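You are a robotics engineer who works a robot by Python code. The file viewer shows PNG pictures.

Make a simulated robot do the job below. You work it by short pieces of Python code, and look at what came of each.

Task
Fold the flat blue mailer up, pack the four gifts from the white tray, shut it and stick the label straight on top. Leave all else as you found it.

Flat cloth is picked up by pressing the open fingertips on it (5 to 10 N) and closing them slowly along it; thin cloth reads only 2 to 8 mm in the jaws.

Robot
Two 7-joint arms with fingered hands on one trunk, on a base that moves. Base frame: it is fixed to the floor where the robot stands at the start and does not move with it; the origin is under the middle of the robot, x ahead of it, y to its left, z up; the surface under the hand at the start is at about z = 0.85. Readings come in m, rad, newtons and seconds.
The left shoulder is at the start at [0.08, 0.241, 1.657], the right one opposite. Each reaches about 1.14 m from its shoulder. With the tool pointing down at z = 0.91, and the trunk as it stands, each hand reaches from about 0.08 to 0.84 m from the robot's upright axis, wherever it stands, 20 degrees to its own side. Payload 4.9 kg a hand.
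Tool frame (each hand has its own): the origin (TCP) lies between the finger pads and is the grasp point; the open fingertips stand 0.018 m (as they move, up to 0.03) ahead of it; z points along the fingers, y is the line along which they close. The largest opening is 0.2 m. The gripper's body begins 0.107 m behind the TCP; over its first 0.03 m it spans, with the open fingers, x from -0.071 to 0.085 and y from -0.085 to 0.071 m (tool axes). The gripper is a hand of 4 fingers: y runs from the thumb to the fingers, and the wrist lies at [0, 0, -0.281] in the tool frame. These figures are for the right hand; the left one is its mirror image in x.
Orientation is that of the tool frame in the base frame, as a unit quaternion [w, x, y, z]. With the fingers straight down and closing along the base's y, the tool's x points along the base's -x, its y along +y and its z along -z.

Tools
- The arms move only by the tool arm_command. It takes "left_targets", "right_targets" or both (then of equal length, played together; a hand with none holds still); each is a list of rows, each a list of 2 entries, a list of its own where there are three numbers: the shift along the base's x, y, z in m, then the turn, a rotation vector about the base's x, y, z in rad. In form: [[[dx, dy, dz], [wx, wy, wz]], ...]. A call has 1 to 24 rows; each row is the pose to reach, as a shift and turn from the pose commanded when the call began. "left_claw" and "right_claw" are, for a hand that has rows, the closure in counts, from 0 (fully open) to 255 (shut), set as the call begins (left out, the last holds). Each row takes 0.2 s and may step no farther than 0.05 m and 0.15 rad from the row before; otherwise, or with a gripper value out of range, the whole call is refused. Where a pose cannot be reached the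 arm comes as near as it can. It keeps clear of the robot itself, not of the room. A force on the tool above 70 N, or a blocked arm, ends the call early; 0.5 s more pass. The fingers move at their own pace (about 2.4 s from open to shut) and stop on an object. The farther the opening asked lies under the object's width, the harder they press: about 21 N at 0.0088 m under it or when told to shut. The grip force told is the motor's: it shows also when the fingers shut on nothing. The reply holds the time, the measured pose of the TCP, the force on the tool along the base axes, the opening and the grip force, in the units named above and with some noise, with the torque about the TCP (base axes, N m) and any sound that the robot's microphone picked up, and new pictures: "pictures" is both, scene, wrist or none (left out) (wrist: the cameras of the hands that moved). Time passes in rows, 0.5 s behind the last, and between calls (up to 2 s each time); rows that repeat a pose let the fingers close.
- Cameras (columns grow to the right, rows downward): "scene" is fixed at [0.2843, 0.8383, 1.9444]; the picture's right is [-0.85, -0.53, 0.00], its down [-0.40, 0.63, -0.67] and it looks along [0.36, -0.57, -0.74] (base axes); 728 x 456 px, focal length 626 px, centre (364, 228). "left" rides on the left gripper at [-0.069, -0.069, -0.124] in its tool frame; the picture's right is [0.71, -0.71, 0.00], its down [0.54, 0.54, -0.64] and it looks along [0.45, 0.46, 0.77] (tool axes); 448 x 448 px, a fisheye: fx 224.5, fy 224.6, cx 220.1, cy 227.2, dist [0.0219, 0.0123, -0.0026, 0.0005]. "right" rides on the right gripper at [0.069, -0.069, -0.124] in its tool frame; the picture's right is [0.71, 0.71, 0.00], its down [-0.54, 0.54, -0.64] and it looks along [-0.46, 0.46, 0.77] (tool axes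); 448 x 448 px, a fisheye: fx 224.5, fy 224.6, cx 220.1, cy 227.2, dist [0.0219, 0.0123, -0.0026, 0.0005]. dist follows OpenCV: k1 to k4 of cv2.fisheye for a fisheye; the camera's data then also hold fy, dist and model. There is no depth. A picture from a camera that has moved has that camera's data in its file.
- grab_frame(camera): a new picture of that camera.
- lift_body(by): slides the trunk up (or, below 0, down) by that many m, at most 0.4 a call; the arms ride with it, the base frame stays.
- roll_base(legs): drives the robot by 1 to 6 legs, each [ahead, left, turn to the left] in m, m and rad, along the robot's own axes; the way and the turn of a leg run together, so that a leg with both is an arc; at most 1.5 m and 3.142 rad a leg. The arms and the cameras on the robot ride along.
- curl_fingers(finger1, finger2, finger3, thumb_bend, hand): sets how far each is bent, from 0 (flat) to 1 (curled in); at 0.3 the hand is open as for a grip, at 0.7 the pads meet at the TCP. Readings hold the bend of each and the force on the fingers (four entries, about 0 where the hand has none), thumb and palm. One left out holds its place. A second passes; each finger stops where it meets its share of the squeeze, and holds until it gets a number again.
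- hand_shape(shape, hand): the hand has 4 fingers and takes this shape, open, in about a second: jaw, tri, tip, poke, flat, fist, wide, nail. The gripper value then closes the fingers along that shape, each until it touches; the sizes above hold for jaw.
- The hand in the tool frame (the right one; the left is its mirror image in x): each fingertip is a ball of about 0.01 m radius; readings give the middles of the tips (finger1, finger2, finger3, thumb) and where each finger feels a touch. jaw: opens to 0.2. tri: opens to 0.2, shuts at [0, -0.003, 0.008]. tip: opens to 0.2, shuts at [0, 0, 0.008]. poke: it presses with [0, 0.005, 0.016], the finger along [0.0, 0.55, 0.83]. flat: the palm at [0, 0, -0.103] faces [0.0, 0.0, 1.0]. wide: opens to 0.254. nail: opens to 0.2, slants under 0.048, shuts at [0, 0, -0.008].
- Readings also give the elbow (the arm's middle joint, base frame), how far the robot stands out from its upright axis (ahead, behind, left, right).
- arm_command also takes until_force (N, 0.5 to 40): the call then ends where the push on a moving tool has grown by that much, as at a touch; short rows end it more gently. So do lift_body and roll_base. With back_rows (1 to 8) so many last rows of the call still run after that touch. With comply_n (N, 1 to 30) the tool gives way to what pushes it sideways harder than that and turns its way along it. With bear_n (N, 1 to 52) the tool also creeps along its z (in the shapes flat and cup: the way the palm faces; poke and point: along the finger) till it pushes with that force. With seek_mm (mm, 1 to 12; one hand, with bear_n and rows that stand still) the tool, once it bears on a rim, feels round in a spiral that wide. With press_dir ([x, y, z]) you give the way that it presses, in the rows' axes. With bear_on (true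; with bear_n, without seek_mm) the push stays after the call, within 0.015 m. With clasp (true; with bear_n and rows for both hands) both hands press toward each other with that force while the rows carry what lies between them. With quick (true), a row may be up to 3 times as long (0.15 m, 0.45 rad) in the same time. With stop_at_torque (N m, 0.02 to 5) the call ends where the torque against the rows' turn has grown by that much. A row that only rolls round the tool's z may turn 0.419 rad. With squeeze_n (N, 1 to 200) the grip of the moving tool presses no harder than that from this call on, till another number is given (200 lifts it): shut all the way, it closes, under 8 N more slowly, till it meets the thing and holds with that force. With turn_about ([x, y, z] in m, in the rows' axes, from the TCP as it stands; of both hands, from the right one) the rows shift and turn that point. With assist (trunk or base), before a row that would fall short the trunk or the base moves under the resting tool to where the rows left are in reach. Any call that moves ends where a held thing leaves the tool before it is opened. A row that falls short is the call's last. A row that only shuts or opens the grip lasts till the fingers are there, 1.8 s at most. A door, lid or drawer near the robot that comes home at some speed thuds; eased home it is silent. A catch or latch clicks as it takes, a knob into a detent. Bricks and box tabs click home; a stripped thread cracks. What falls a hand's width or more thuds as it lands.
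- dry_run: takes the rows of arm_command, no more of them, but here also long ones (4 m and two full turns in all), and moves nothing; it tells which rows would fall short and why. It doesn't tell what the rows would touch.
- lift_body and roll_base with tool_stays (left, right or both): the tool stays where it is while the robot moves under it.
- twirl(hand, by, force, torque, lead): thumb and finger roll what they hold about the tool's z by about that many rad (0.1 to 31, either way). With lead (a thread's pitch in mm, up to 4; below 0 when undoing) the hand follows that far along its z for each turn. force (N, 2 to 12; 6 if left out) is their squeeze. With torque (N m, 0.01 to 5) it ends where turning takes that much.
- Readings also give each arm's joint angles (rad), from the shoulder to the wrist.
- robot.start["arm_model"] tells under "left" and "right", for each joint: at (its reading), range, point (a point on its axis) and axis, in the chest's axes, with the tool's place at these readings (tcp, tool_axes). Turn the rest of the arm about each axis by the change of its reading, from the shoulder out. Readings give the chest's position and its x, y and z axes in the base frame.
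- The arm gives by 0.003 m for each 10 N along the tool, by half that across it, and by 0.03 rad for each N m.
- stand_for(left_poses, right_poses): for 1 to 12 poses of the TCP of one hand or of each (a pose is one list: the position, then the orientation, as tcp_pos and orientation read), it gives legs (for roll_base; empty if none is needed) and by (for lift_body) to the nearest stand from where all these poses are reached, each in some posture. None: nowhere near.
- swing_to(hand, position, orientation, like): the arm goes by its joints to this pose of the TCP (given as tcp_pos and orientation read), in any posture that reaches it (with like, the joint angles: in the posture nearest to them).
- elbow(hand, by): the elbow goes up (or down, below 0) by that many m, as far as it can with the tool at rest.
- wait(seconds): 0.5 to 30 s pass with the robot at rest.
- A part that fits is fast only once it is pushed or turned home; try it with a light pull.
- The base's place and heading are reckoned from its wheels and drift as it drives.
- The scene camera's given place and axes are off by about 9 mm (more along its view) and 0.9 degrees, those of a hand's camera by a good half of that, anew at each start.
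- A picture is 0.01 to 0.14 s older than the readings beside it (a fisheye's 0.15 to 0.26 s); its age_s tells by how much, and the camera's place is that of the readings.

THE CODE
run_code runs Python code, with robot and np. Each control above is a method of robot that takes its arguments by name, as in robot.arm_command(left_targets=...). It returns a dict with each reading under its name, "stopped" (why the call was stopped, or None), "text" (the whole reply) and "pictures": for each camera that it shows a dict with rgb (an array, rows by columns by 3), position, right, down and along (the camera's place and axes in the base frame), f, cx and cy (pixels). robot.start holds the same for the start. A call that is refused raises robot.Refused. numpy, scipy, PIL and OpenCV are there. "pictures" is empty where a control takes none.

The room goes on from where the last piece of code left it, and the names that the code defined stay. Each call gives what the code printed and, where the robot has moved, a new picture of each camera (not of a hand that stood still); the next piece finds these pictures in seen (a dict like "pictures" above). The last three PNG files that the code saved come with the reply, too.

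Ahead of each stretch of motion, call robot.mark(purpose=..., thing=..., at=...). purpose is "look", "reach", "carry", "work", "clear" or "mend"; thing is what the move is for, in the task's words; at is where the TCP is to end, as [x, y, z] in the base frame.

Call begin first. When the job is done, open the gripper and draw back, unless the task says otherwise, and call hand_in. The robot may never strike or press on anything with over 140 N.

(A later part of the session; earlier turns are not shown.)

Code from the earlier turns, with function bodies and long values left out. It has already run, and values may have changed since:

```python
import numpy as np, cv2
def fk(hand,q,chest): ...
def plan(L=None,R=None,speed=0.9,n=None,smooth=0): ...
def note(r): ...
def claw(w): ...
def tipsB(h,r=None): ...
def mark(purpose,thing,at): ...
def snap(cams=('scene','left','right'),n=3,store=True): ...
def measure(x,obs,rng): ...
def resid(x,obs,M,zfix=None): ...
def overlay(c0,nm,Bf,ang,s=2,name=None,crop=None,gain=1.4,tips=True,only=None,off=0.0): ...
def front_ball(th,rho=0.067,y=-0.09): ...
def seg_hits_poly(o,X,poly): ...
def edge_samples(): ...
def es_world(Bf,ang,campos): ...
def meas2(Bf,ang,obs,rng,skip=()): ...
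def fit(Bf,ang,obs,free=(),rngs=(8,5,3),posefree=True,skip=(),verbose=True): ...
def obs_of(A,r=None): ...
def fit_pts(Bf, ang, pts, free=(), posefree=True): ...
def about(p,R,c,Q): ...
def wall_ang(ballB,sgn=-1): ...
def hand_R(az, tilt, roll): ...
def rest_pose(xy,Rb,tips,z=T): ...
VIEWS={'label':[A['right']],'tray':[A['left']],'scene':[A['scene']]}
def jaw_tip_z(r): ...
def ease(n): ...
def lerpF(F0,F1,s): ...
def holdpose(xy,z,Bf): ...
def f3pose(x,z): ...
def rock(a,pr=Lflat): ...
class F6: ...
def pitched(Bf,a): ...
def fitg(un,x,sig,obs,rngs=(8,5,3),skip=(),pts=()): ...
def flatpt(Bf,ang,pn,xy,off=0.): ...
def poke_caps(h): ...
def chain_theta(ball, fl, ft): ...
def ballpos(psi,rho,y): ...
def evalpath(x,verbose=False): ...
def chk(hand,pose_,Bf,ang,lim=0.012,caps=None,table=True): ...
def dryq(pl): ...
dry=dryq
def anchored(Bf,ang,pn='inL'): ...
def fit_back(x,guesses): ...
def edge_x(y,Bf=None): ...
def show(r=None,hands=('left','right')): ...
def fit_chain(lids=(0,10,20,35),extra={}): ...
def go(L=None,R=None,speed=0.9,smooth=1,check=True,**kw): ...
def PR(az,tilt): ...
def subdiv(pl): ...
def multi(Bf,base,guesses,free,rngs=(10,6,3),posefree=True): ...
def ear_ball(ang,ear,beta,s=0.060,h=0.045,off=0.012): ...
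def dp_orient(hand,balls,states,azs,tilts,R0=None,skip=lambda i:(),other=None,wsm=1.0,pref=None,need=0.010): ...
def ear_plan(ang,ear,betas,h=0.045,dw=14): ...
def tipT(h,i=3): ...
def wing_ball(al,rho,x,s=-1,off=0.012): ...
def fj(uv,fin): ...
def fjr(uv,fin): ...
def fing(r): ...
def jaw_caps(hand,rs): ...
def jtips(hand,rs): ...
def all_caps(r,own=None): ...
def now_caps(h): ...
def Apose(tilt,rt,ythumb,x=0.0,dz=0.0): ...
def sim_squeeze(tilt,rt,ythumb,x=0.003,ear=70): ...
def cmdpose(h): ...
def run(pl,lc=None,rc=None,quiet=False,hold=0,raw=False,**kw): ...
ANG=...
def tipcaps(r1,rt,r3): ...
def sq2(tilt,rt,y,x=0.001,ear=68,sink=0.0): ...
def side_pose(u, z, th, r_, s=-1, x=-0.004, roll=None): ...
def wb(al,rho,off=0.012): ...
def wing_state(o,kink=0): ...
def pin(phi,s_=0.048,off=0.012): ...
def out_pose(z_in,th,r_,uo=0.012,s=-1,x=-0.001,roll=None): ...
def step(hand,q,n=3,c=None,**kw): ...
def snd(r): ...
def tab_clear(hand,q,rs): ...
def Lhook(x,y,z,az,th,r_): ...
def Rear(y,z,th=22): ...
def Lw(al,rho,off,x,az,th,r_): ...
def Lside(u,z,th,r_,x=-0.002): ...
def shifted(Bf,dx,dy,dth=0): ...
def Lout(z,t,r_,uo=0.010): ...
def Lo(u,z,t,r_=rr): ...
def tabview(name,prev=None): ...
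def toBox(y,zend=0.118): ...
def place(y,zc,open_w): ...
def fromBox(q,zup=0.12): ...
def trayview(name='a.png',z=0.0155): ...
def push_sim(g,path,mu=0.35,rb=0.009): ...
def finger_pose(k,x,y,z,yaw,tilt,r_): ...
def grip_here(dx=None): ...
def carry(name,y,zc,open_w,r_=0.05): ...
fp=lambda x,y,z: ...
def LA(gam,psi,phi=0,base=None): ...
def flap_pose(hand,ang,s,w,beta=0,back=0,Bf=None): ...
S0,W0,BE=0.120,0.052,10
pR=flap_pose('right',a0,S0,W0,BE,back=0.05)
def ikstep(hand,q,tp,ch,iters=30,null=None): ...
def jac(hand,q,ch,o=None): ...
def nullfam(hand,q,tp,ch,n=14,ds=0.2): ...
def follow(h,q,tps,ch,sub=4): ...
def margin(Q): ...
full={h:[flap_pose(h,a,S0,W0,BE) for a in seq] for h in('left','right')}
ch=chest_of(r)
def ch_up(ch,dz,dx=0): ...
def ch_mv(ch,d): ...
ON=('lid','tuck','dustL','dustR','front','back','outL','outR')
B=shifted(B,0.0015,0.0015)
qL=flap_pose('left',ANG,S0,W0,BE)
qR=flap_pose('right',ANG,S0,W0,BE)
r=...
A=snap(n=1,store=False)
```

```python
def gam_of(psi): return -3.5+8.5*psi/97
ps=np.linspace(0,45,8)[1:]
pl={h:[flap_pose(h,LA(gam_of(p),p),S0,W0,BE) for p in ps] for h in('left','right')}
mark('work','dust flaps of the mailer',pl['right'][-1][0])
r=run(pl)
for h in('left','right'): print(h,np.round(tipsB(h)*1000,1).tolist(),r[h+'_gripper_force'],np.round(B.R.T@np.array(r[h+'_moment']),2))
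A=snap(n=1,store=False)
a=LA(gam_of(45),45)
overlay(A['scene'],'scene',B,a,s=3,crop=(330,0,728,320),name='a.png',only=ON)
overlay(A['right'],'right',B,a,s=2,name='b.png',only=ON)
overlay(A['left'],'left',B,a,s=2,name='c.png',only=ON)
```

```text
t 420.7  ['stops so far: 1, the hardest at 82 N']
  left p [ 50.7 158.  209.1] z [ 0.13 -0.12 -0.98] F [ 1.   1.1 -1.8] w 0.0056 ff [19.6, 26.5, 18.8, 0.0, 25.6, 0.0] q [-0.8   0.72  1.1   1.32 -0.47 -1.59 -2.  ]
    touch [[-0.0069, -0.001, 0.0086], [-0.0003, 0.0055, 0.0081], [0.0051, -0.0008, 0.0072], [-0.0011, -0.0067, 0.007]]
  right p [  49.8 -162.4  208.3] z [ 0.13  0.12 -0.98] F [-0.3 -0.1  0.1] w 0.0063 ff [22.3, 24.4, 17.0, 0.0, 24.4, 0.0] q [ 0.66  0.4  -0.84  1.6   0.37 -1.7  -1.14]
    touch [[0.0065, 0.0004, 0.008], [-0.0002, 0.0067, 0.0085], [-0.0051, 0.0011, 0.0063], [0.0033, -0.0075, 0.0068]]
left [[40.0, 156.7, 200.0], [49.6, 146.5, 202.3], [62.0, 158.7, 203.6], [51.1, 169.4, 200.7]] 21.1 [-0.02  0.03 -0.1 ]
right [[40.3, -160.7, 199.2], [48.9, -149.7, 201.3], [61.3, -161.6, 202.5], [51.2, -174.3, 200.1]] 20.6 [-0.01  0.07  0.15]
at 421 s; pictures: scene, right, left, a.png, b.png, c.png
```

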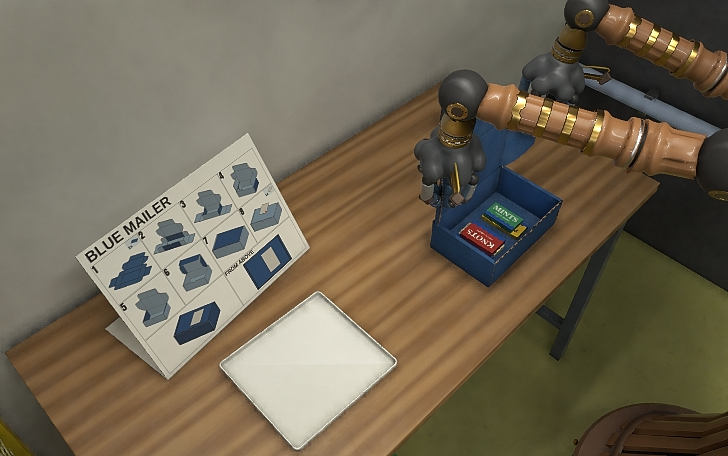

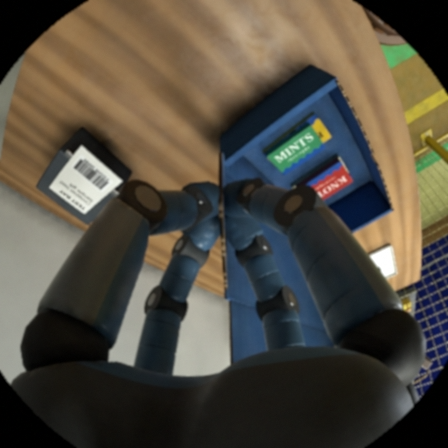

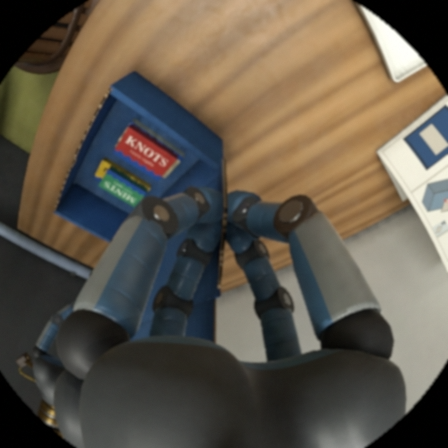

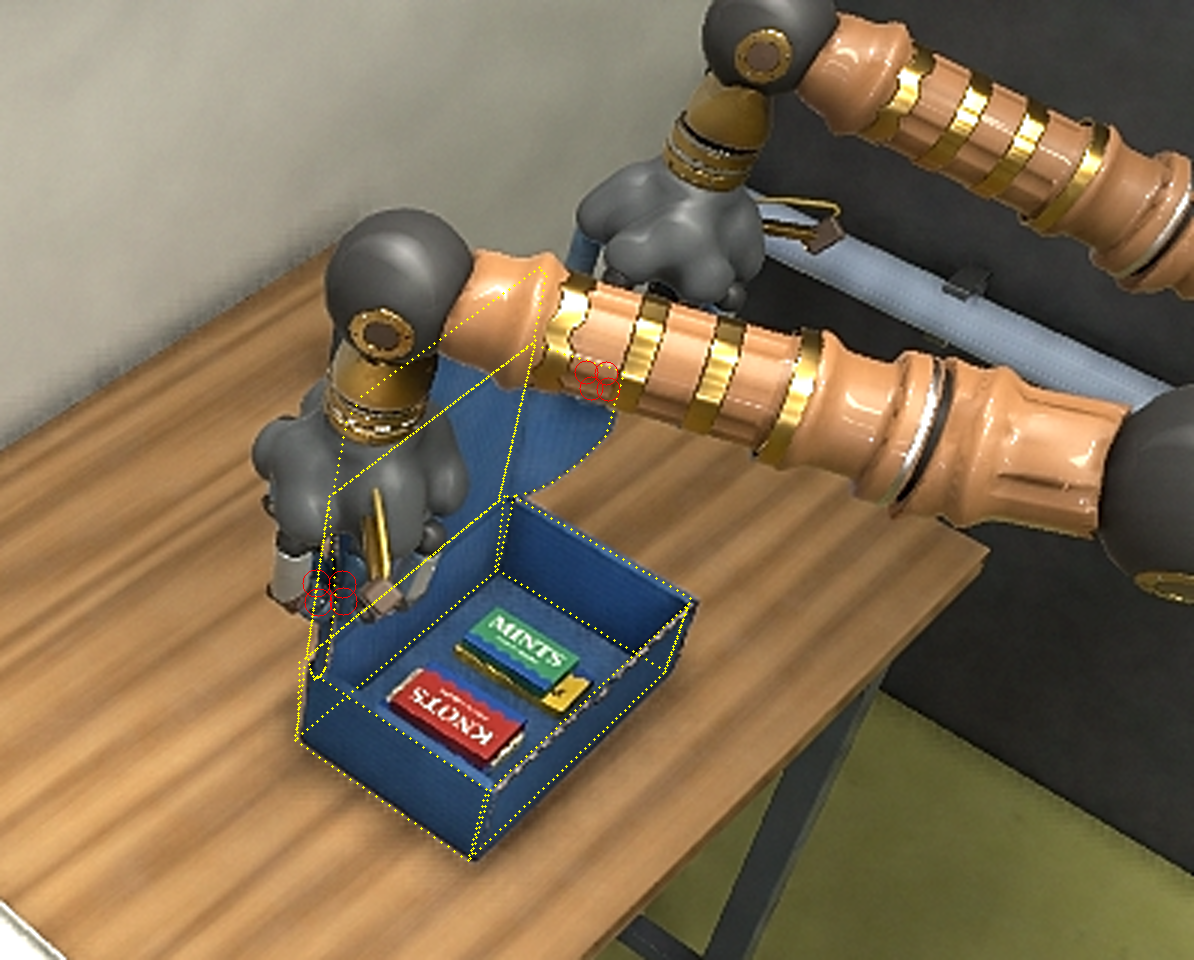

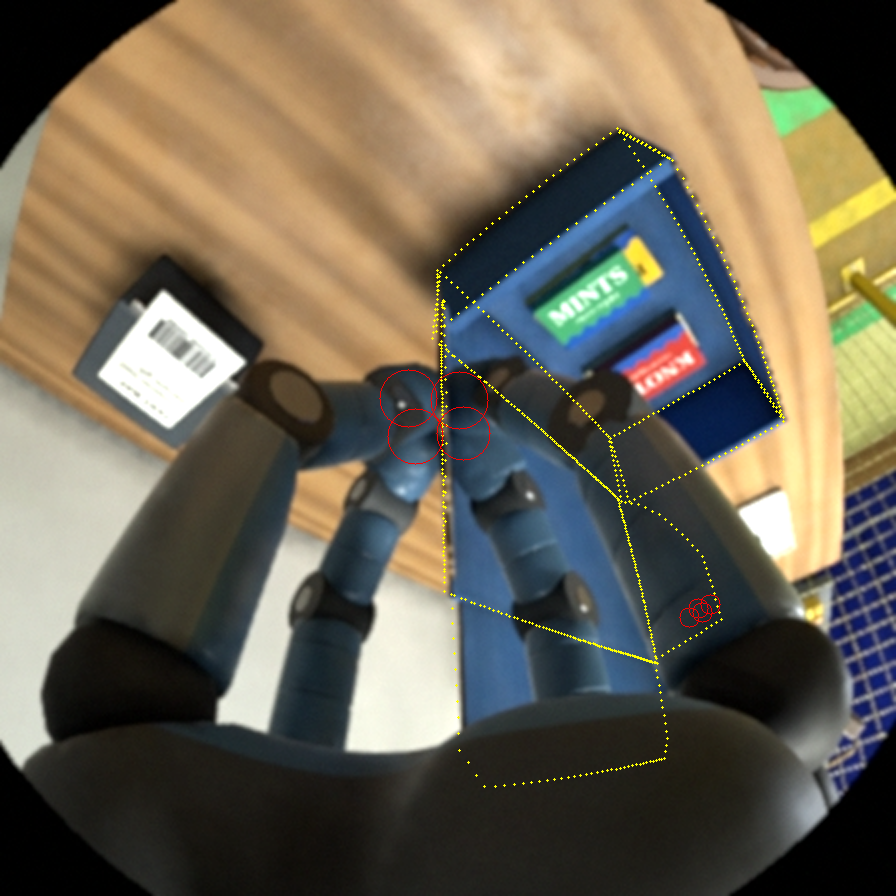

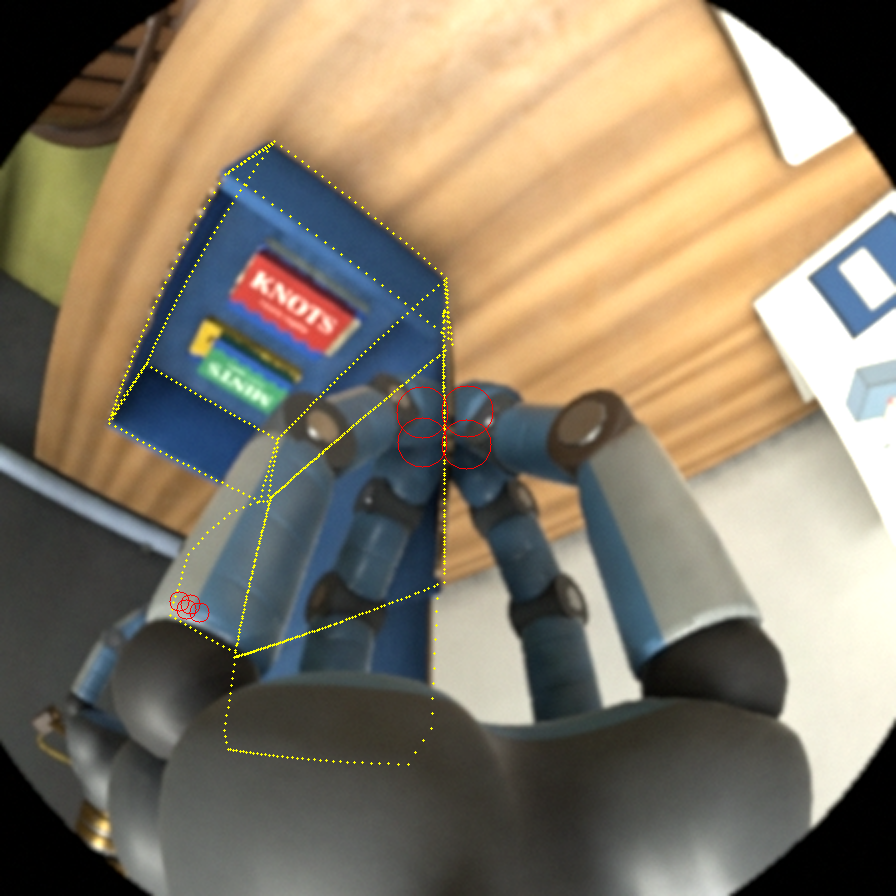

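```python
B=shifted(B,-0.002,-0.001)
ps=np.linspace(45,98,9)[1:]
pl={h:[flap_pose(h,LA(gam_of(p),p),S0,W0,BE) for p in ps] for h in('left','right')}
mark('work','dust flaps of the mailer',pl['right'][-1][0])
r=run(pl,hold=1)
print([np.round(B.l(pl[h][-1][0])*1000,1) for h in pl])
for h in('left','right'): print(h,np.round(tipsB(h)*1000,1).tolist(),r[h+'_gripper_force'],np.round(B.R.T@np.array(r[h+'_moment']),2))
A=snap(n=2,store=False)
a=LA(gam_of(98),98)
b_,a_=multi(B,a,[{}],('lid','dustL','dustR'),rngs=(6,4,2),posefree=True); print(B.o)
overlay(A['scene'],'scene',B,a,s=3,crop=(330,0,728,320),name='a.png',only=ON)
overlay(A['right'],'right',B,a,s=2,name='b.png',only=ON)
overlay(A['left'],'left',B,a,s=2,name='c.png',only=ON)
```

```text
t 423.0  ['stops so far: 1, the hardest at 82 N']
  left p [ 23.9 113.1 204.9] z [ 0.26  0.02 -0.97] F [0.2 1.2 0.8] w 0.0056 ff [21.4, 26.0, 23.2, 0.0, 24.7, 0.1] q [-1.15  0.72  1.37  1.5  -0.62 -1.4  -1.06]
    touch [[-0.0066, -0.0017, 0.0059], [0.001, 0.005, 0.0083], [0.0057, 0.0, 0.008], [-0.0016, -0.0073, 0.0066]]
  right p [  24.7 -111.4  203.4] z [ 0.25 -0.02 -0.97] F [-0.4 -2.   0.1] w 0.0066 ff [24.7, 23.8, 20.9, 0.1, 23.5, 0.0] q [ 0.46  0.27 -0.75  1.7   0.04 -1.68 -0.15]
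    touch [[0.0057, -0.0009, 0.0081], [-0.0007, 0.0058, 0.0078], [-0.0063, 0.0017, 0.0072], [0.002, -0.0056, 0.0068]]
[array([ 25. , 112.6, 203.9]), array([  25. , -112.6,  203.9])]
left [[19.1, 103.4, 195.7], [33.5, 106.5, 198.8], [31.6, 121.8, 199.1], [16.8, 120.1, 195.9]] 21.2 [0.04 0.06 0.  ]
right [[21.1, -102.7, 194.0], [34.8, -103.0, 197.2], [31.7, -121.2, 197.5], [18.2, -118.4, 193.9]] 21.1 [-0.02  0.11  0.01]
n 354 [ 547.9 -143.5] -10.8 {'front': 89.0, 'lid': 5.4, 'tuck': 0.0, 'back': 85.0, 'earBR': 90.0, 'earFR': 90.0, 'topR': 90.0, 'inR': 90.0, 'outR': 90.0, 'earBL': 90.0, 'earFL': 90.0, 'dustL': 93.0, 'outL': 90.0, 'inL': 90.0, 'topL': 90.0, 'dustR': 95.2}
[ 0.55243662 -0.14552732  0.85101723]
at 423 s; pictures: scene, right, left, a.png, b.png, c.png
```

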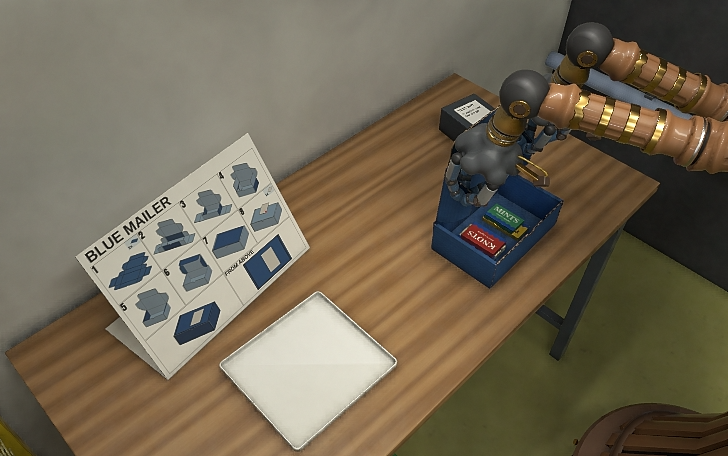

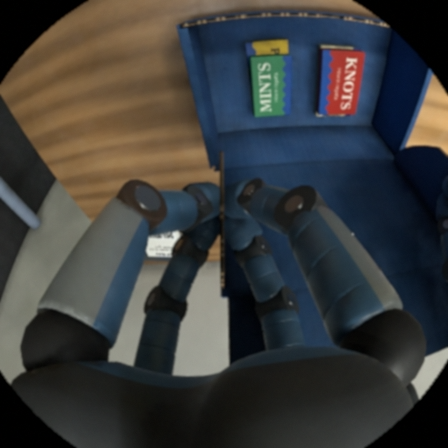

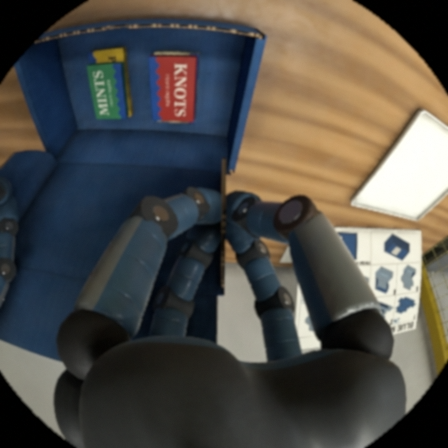

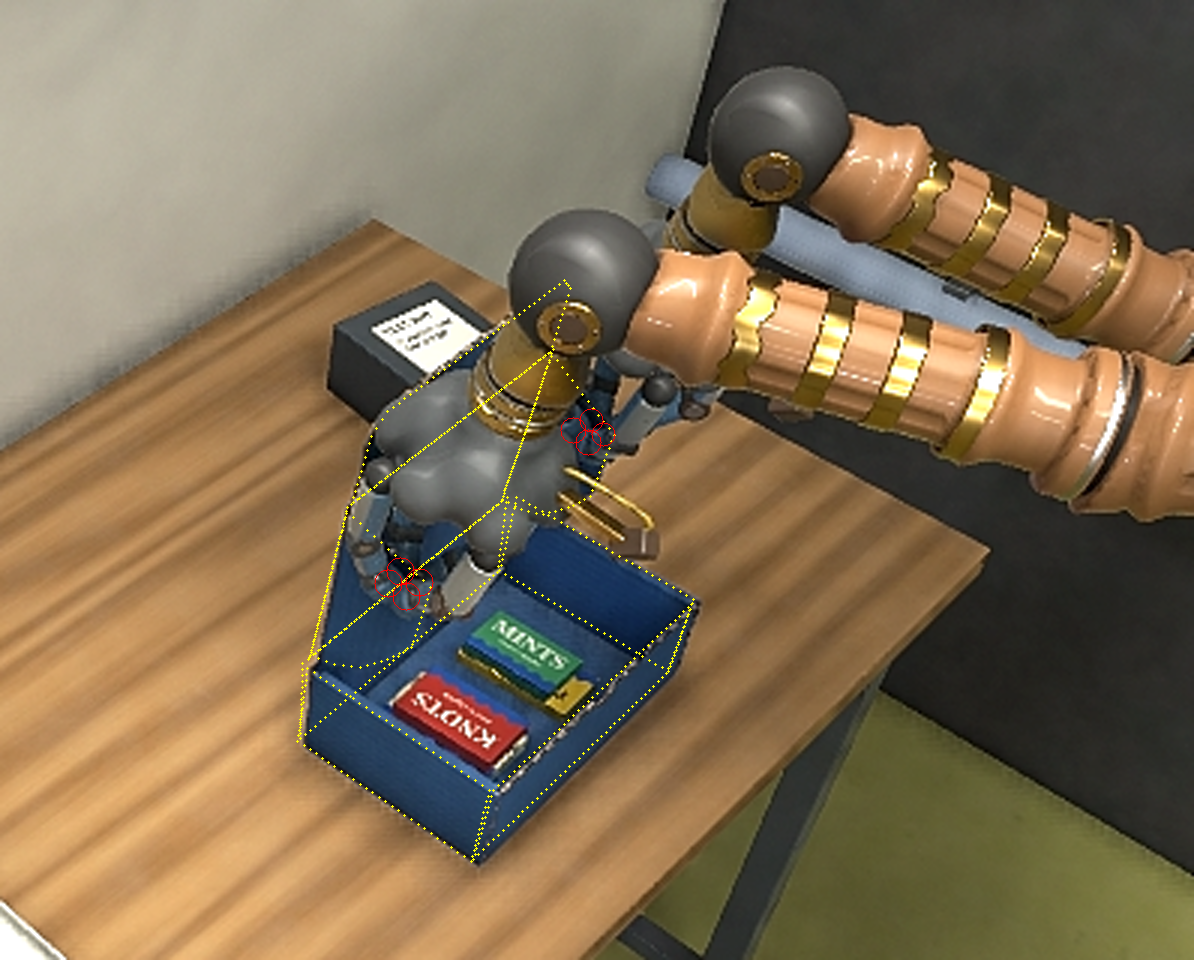

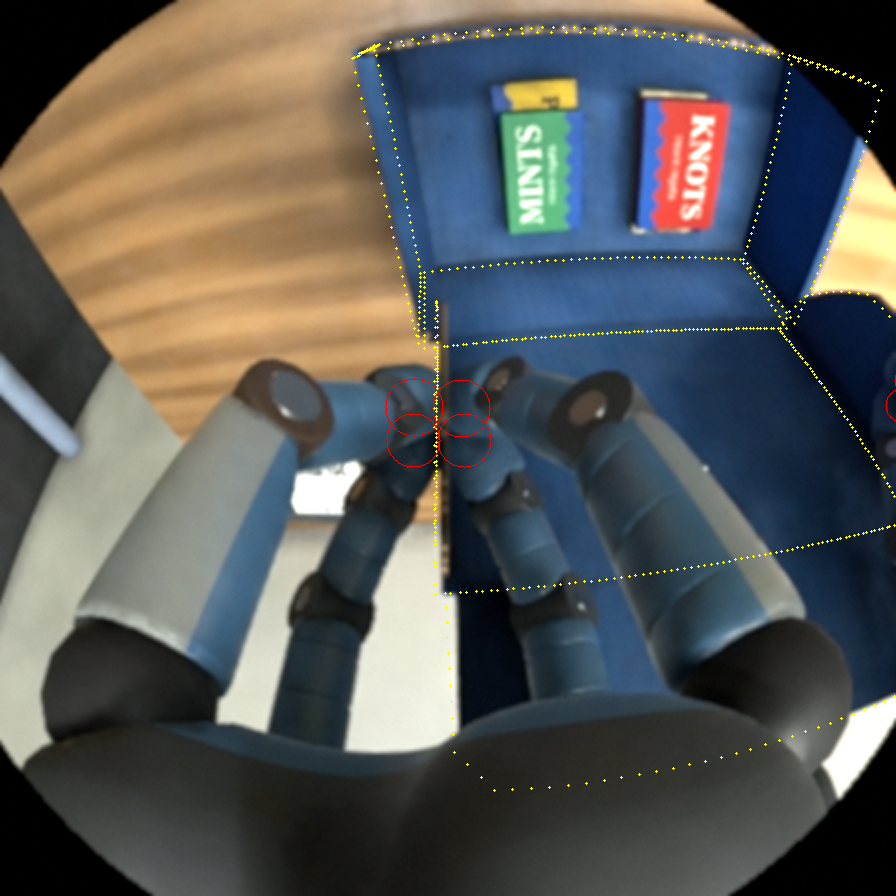

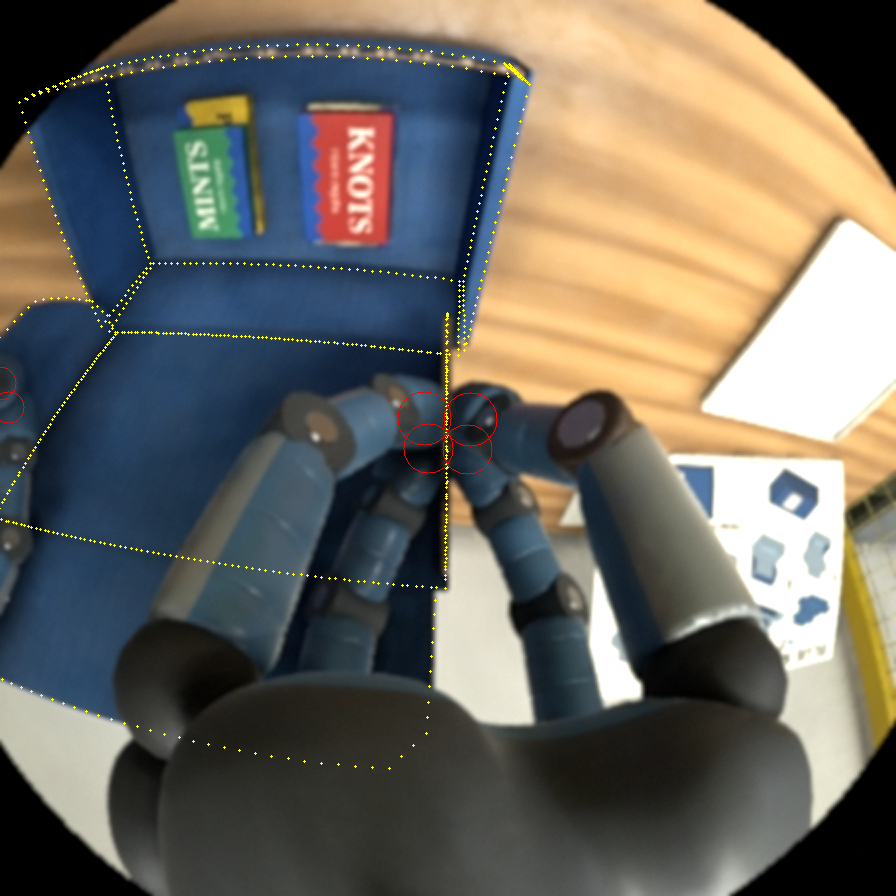

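```python
gs=np.linspace(gam_of(98),30,7)[1:]
pl={h:[flap_pose(h,LA(g,98),S0,W0,BE) for g in gs] for h in('left','right')}
mark('work','lid of the mailer',pl['right'][-1][0])
r=run(pl,hold=1)
for h in('left','right'): print(h,np.round(tipsB(h)*1000,1).tolist(),r[h+'_gripper_force'],np.round(B.R.T@np.array(r[h+'_moment']),2))
A=snap(n=2,store=False)
a=LA(30,98)
b_,a_=multi(B,a,[{},{'back':90,'lid':30}],('back','lid','dustL','dustR'),rngs=(6,4,2),posefree=True); print(B.o)
overlay(A['scene'],'scene',b_,a_,s=3,crop=(330,0,728,320),name='a.png',only=ON)
overlay(A['right'],'right',b_,a_,s=2,name='b.png',only=ON)
overlay(A['left'],'left',b_,a_,s=2,name='c.png',only=ON)
```

```text
t 424.9  ['stops so far: 1, the hardest at 82 N']
  left p [-20.2 112.6 167.2] z [ 0.64  0.03 -0.77] F [-2.7  0.2  6.1] w 0.0055 ff [22.5, 28.3, 24.7, 0.0, 26.7, 0.0] q [-1.74  0.46  1.8   1.73 -0.24 -0.95 -1.01]
    touch [[-0.0063, -0.0007, 0.0072], [0.0012, 0.0059, 0.0084], [0.0066, 0.0004, 0.0083], [-0.0016, -0.0062, 0.0066]]
  right p [ -20.4 -112.4  166.8] z [ 0.64 -0.03 -0.77] F [ 0.5 -1.3 -0.2] w 0.0059 ff [26.1, 24.6, 21.2, 0.0, 24.1, 0.0] q [ 0.59 -0.18 -0.75  1.85 -0.4  -1.07 -0.26]
    touch [[0.0061, 0.0004, 0.0079], [-0.0004, 0.0064, 0.0085], [-0.0058, 0.002, 0.0065], [0.0017, -0.0059, 0.0075]]
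left [[-21.0, 103.5, 157.8], [-9.0, 106.0, 165.6], [-10.8, 121.4, 165.2], [-22.9, 119.8, 156.1]] 21.2 [ 0.06 -0.05 -0.02]
right [[-19.6, -103.7, 156.7], [-8.6, -104.0, 165.5], [-10.5, -121.3, 164.9], [-22.2, -119.4, 155.5]] 21.5 [ 0.01 -0.01  0.02]
n 281 [ 552.1 -146.1] -10.4 {'front': 89.0, 'lid': 29.0, 'tuck': 0.0, 'back': 88.0, 'earBR': 90.0, 'earFR': 90.0, 'topR': 90.0, 'inR': 90.0, 'outR': 90.0, 'earBL': 90.0, 'earFL': 90.0, 'dustL': 91.1, 'outL': 90.0, 'inL': 90.0, 'topL': 90.0, 'dustR': 83.0}
[ 0.55243662 -0.14552732  0.85101723]
at 425 s; pictures: scene, right, left, a.png, b.png, c.png
```

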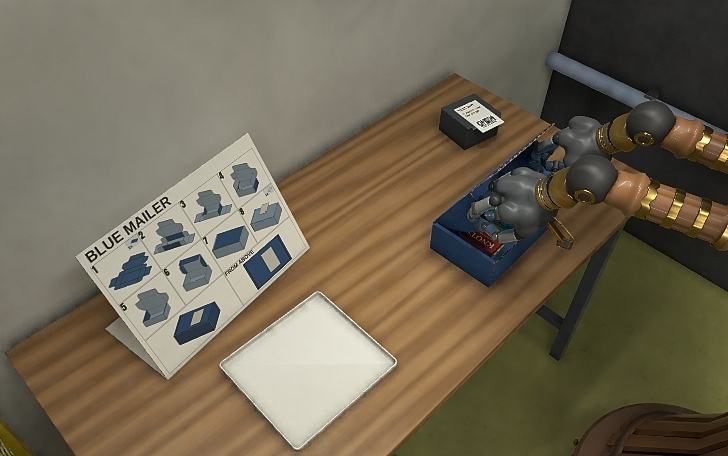

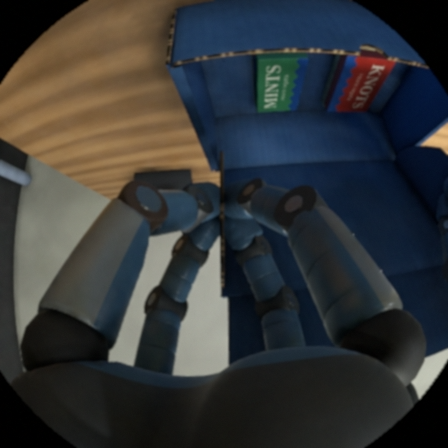

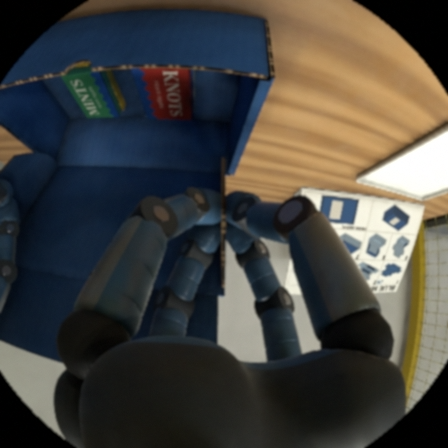

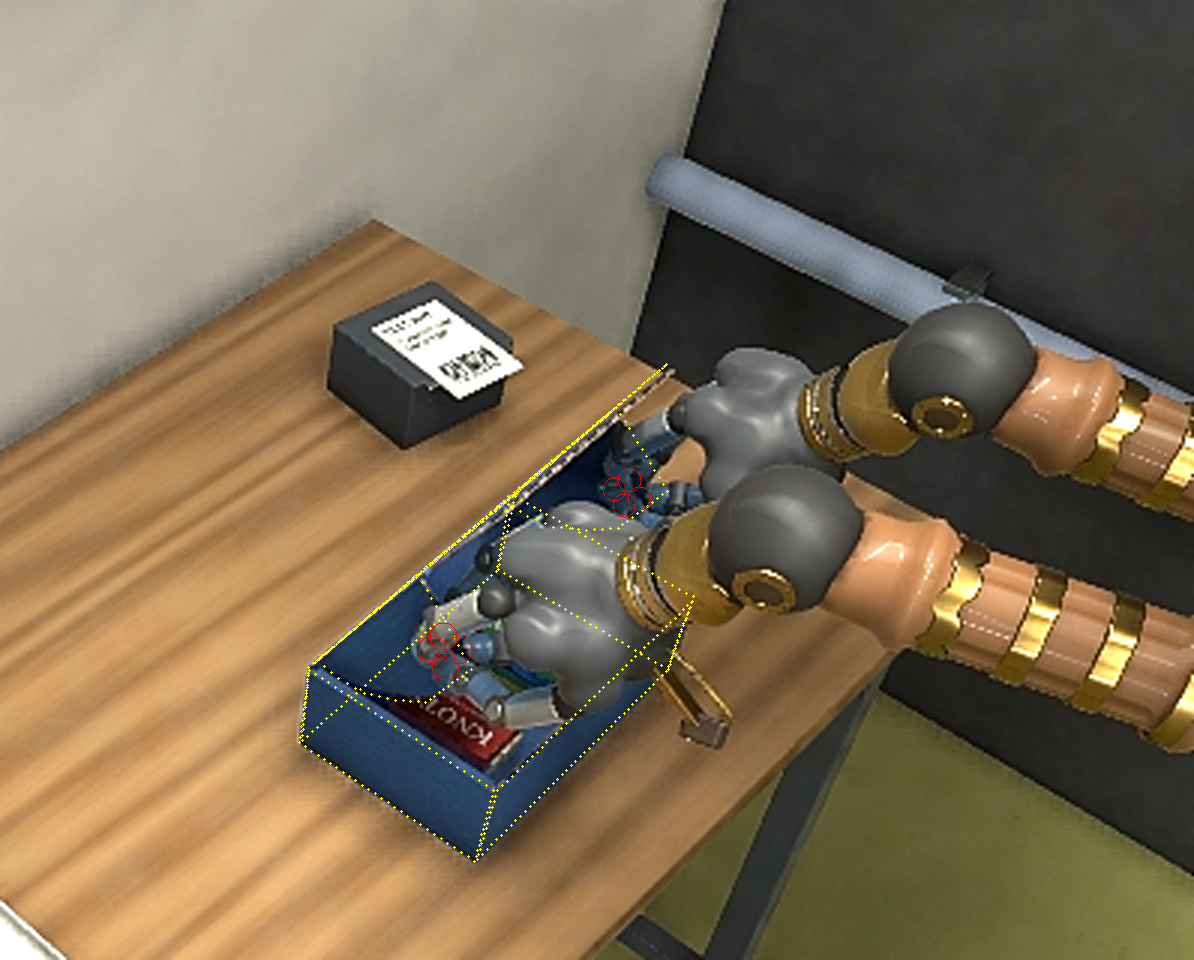

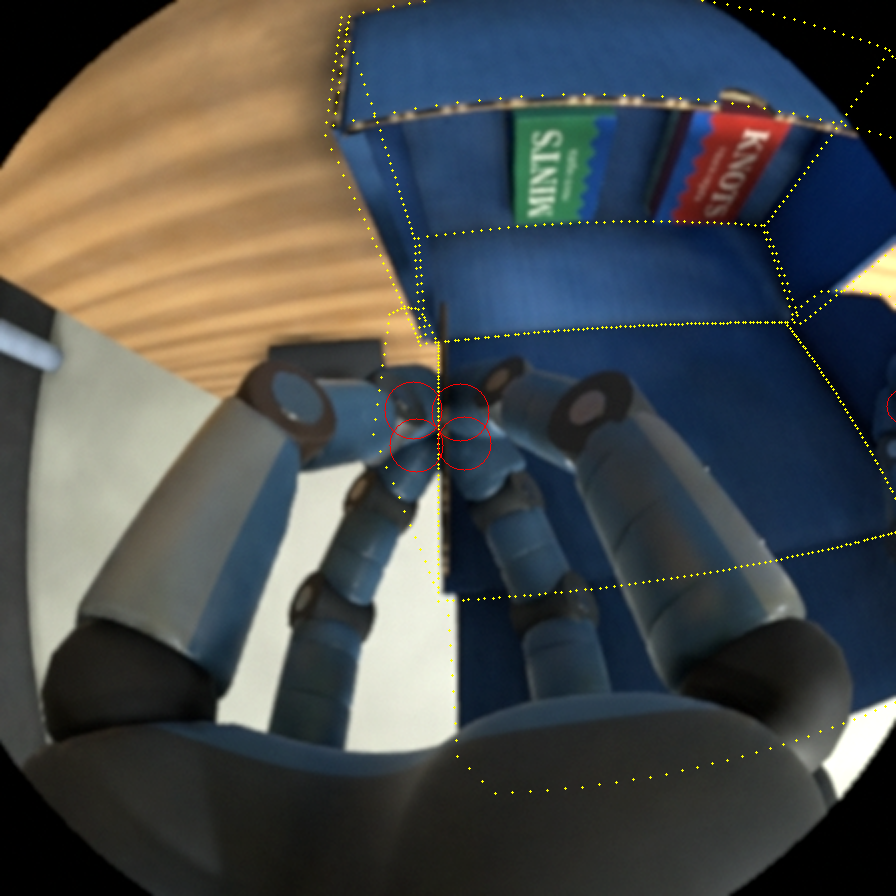

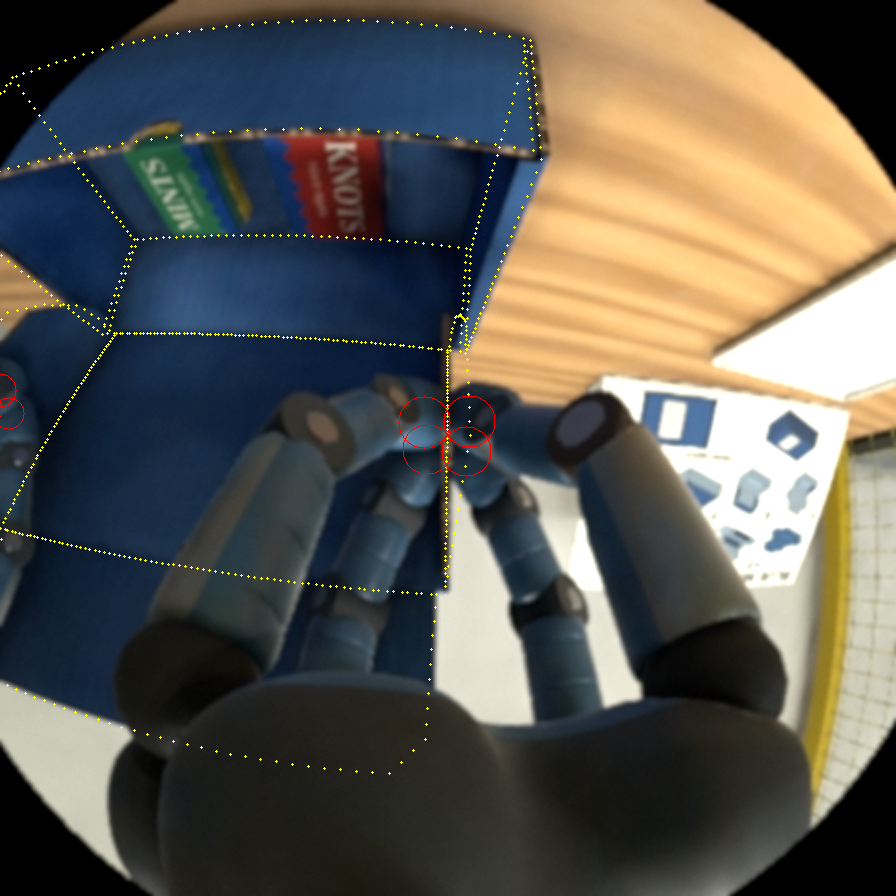

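```python
VIEWS['label3']=dict(A)
gs=np.linspace(30,51,6)[1:]
pl={h:[flap_pose(h,LA(g,97),S0,W0,BE) for g in gs] for h in('left','right')}
print(chk('right',pl['right'][-1],b_,{**a_,'lid':50,'dustR':97},caps=jaw_caps('right',0.013),lim=0.02))
if dry(pl):
    mark('work','lid of the mailer',pl['right'][-1][0])
    r=run(pl,hold=1)
    A=snap(n=2,store=False)
    a=LA(49,97,base={**ANG,'back':88})
    b_,a_=multi(b_,a,[{},{'back':91,'lid':47}],('back','lid'),rngs=(6,4,2),posefree=True); print(B.o)
    overlay(A['scene'],'scene',b_,a_,s=3,crop=(330,0,728,320),name='a.png',only=ON)
    overlay(A['right'],'right',b_,a_,s=2,name='b.png',only=ON)
    overlay(A['left'],'left',b_,a_,s=2,name='c.png',only=ON)
```

```text
{'front': (13.2, 13), 'lid': (17.9, 5), 'tuck': (14.7, 4), 'earFR': (15.3, 13), 'outR': (9.6, 13), 'topR': (9.6, 13), 'inR': (10.9, 14), 'dustR': (-3.5, 14)}
DRY ['every row is in reach']
t 427.4  ['stops so far: 1, the hardest at 82 N']
  left p [-44.9 113.3 121.3] z [ 0.88  0.02 -0.48] F [-1.5 -0.2  1.8] w 0.0051 ff [22.4, 28.7, 24.4, 0.0, 25.8, 0.0] q [-1.87  0.59  2.22  1.6   0.57 -0.44 -1.91]
    touch [[-0.0067, -0.0014, 0.0072], [0.0016, 0.0058, 0.0083], [0.0062, 0.0009, 0.0079], [-0.0025, -0.0057, 0.007]]
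  right p [ -44.1 -112.6  119.3] z [ 0.88 -0.02 -0.48] F [ 0.  -1.6  1.1] w 0.0066 ff [27.8, 25.6, 22.8, 0.0, 23.1, 0.0] q [ 0.27 -0.32 -0.46  1.67 -0.97 -0.49  0.3 ]
    touch [[0.0058, -0.0004, 0.0081], [0.0001, 0.0063, 0.008], [-0.0058, 0.002, 0.0061], [0.0018, -0.007, 0.0069]]
n 209 [ 555.8 -148.8] -11.0 {'front': 89.0, 'lid': 48.8, 'tuck': 0.0, 'back': 90.9, 'earBR': 90.0, 'earFR': 90.0, 'topR': 90.0, 'inR': 90.0, 'outR': 90.0, 'earBL': 90.0, 'earFL': 90.0, 'dustL': 97.0, 'outL': 90.0, 'inL': 90.0, 'topL': 90.0, 'dustR': 97.0}
[ 0.55243662 -0.14552732  0.85101723]
at 427 s; pictures: scene, right, left, a.png, b.png, c.png
```

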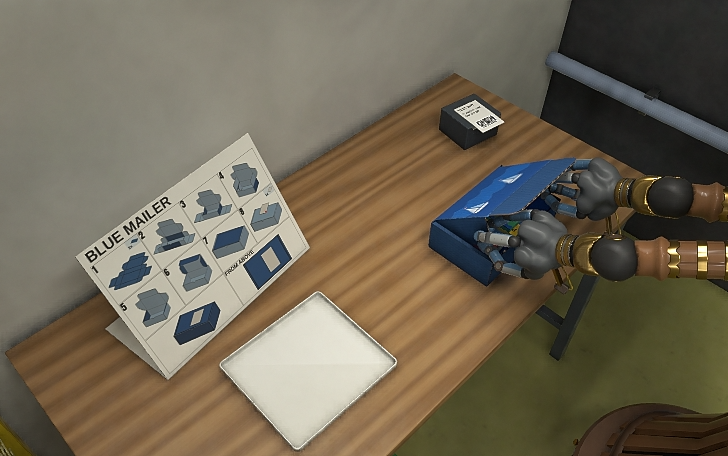

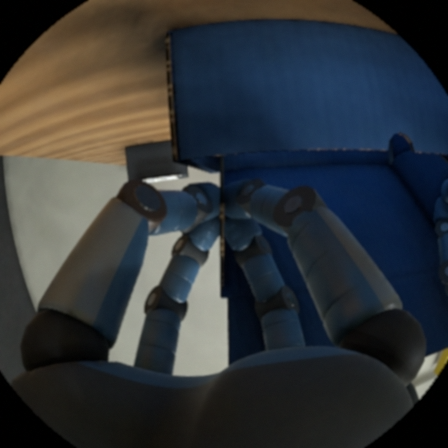

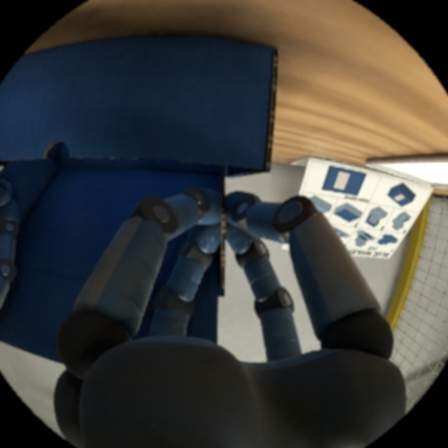

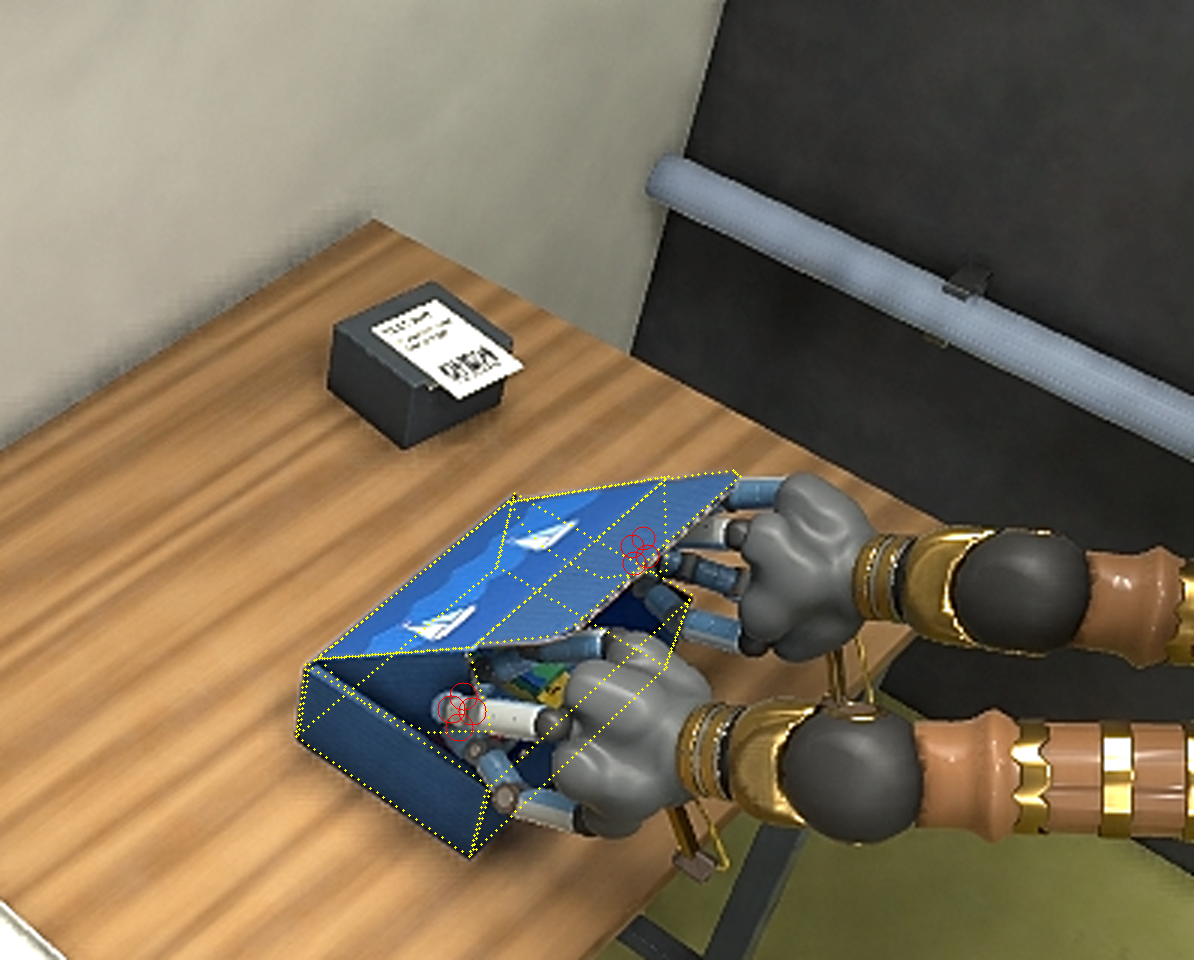

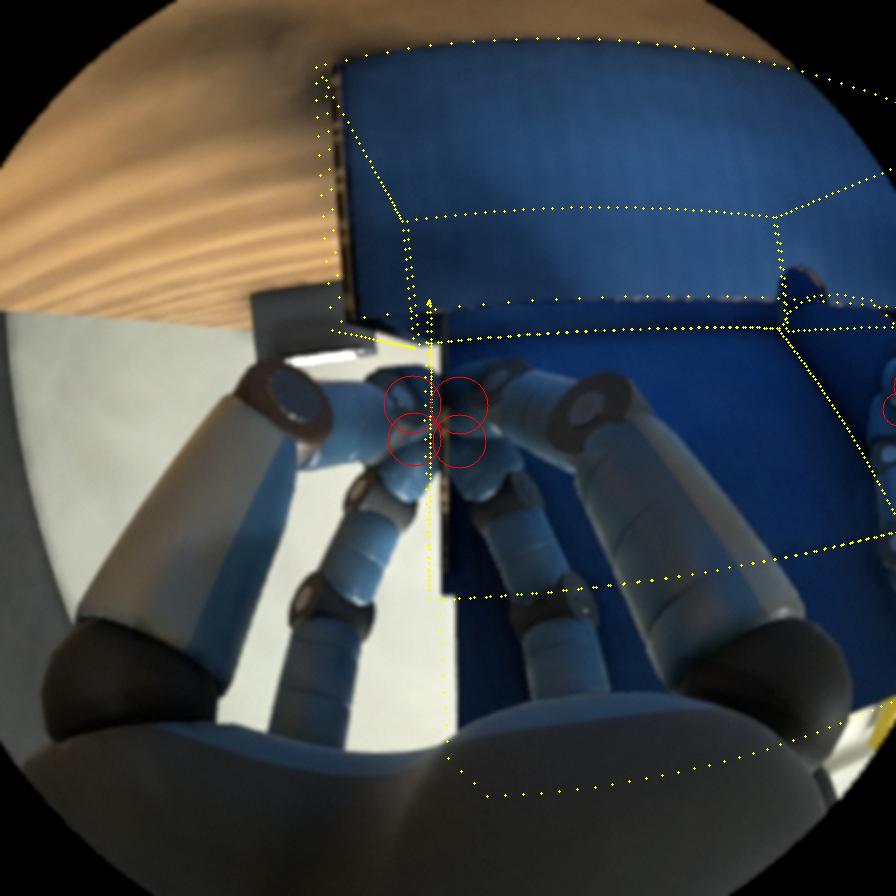

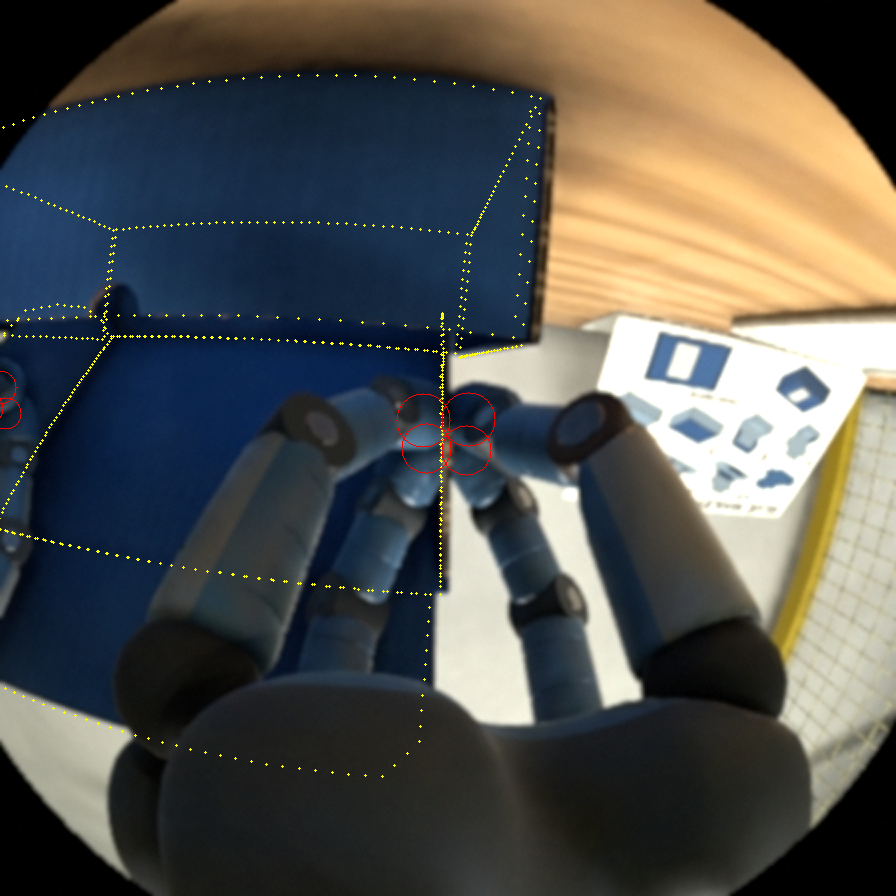

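```python
a=LA(51,97)
wd={h:[flap_pose(h,a,S0,W0,BE,back=b) for b in (0.0,0.004,0.02,0.045,0.07)] for h in('left','right')}
for h,sg in(('left',1),('right',-1)):
    wd[h]=[(p+B.R@np.array([0,sg*dy,0]),R_) for (p,R_),dy in zip(wd[h],(0.002,0.005,0.007,0.009,0.012))]
if dry(wd):
    mark('clear','dust flaps of the mailer',wd['right'][-1][0])
    r=run(wd,lc=claw(0.036),rc=claw(0.036),hold=1)
    A=snap(n=2,store=False)
    Ahand=lambda:{k:v for k,v in A.items() if k!='scene'}
    a=LA(49,90,base={**ANG,'back':88})
    b_,a_=multi(B,a,[{'lid':g,'back':bk} for g in(30,36,42,48) for bk in (86,90)],('back','lid'),rngs=(8,4,2),posefree=True); print(B.o)
    overlay(A['scene'],'scene',b_,a_,s=3,crop=(330,0,728,320),name='a.png',only=ON)
    overlay(A['right'],'right',b_,a_,s=2,name='b.png',only=ON)
    overlay(A['left'],'left',b_,a_,s=2,name='c.png',only=ON)
```

```text
DRY ['every row is in reach']
t 429.1  ['stops so far: 1, the hardest at 82 N']
  left p [-105.1  124.4  154.1] z [ 0.87  0.02 -0.49] F [ 1.3 -0.2  0.3] w 0.0363 ff [0.1, 0.0, 0.0, 0.0, 0.0, 0.1] q [-1.77  0.83  2.42  1.8   0.69 -0.7  -2.27]
  right p [-104.2 -124.5  154.4] z [ 0.87 -0.02 -0.49] F [-0.2 -0.5 -0.2] w 0.0368 ff [0.0, 0.0, 0.1, 0.1, 0.0, 0.1] q [ 0.1  -0.45 -0.34  1.86 -0.95 -0.56  0.26]
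n 272 [ 546.  -144.3] -12.3 {'front': 89.0, 'lid': 29.0, 'tuck': 0.0, 'back': 94.7, 'earBR': 90.0, 'earFR': 90.0, 'topR': 90.0, 'inR': 90.0, 'outR': 90.0, 'earBL': 90.0, 'earFL': 90.0, 'dustL': 90.0, 'outL': 90.0, 'inL': 90.0, 'topL': 90.0, 'dustR': 90.0}
[ 0.55243662 -0.14552732  0.85101723]
at 429 s; pictures: scene, right, left, a.png, b.png, c.png
```

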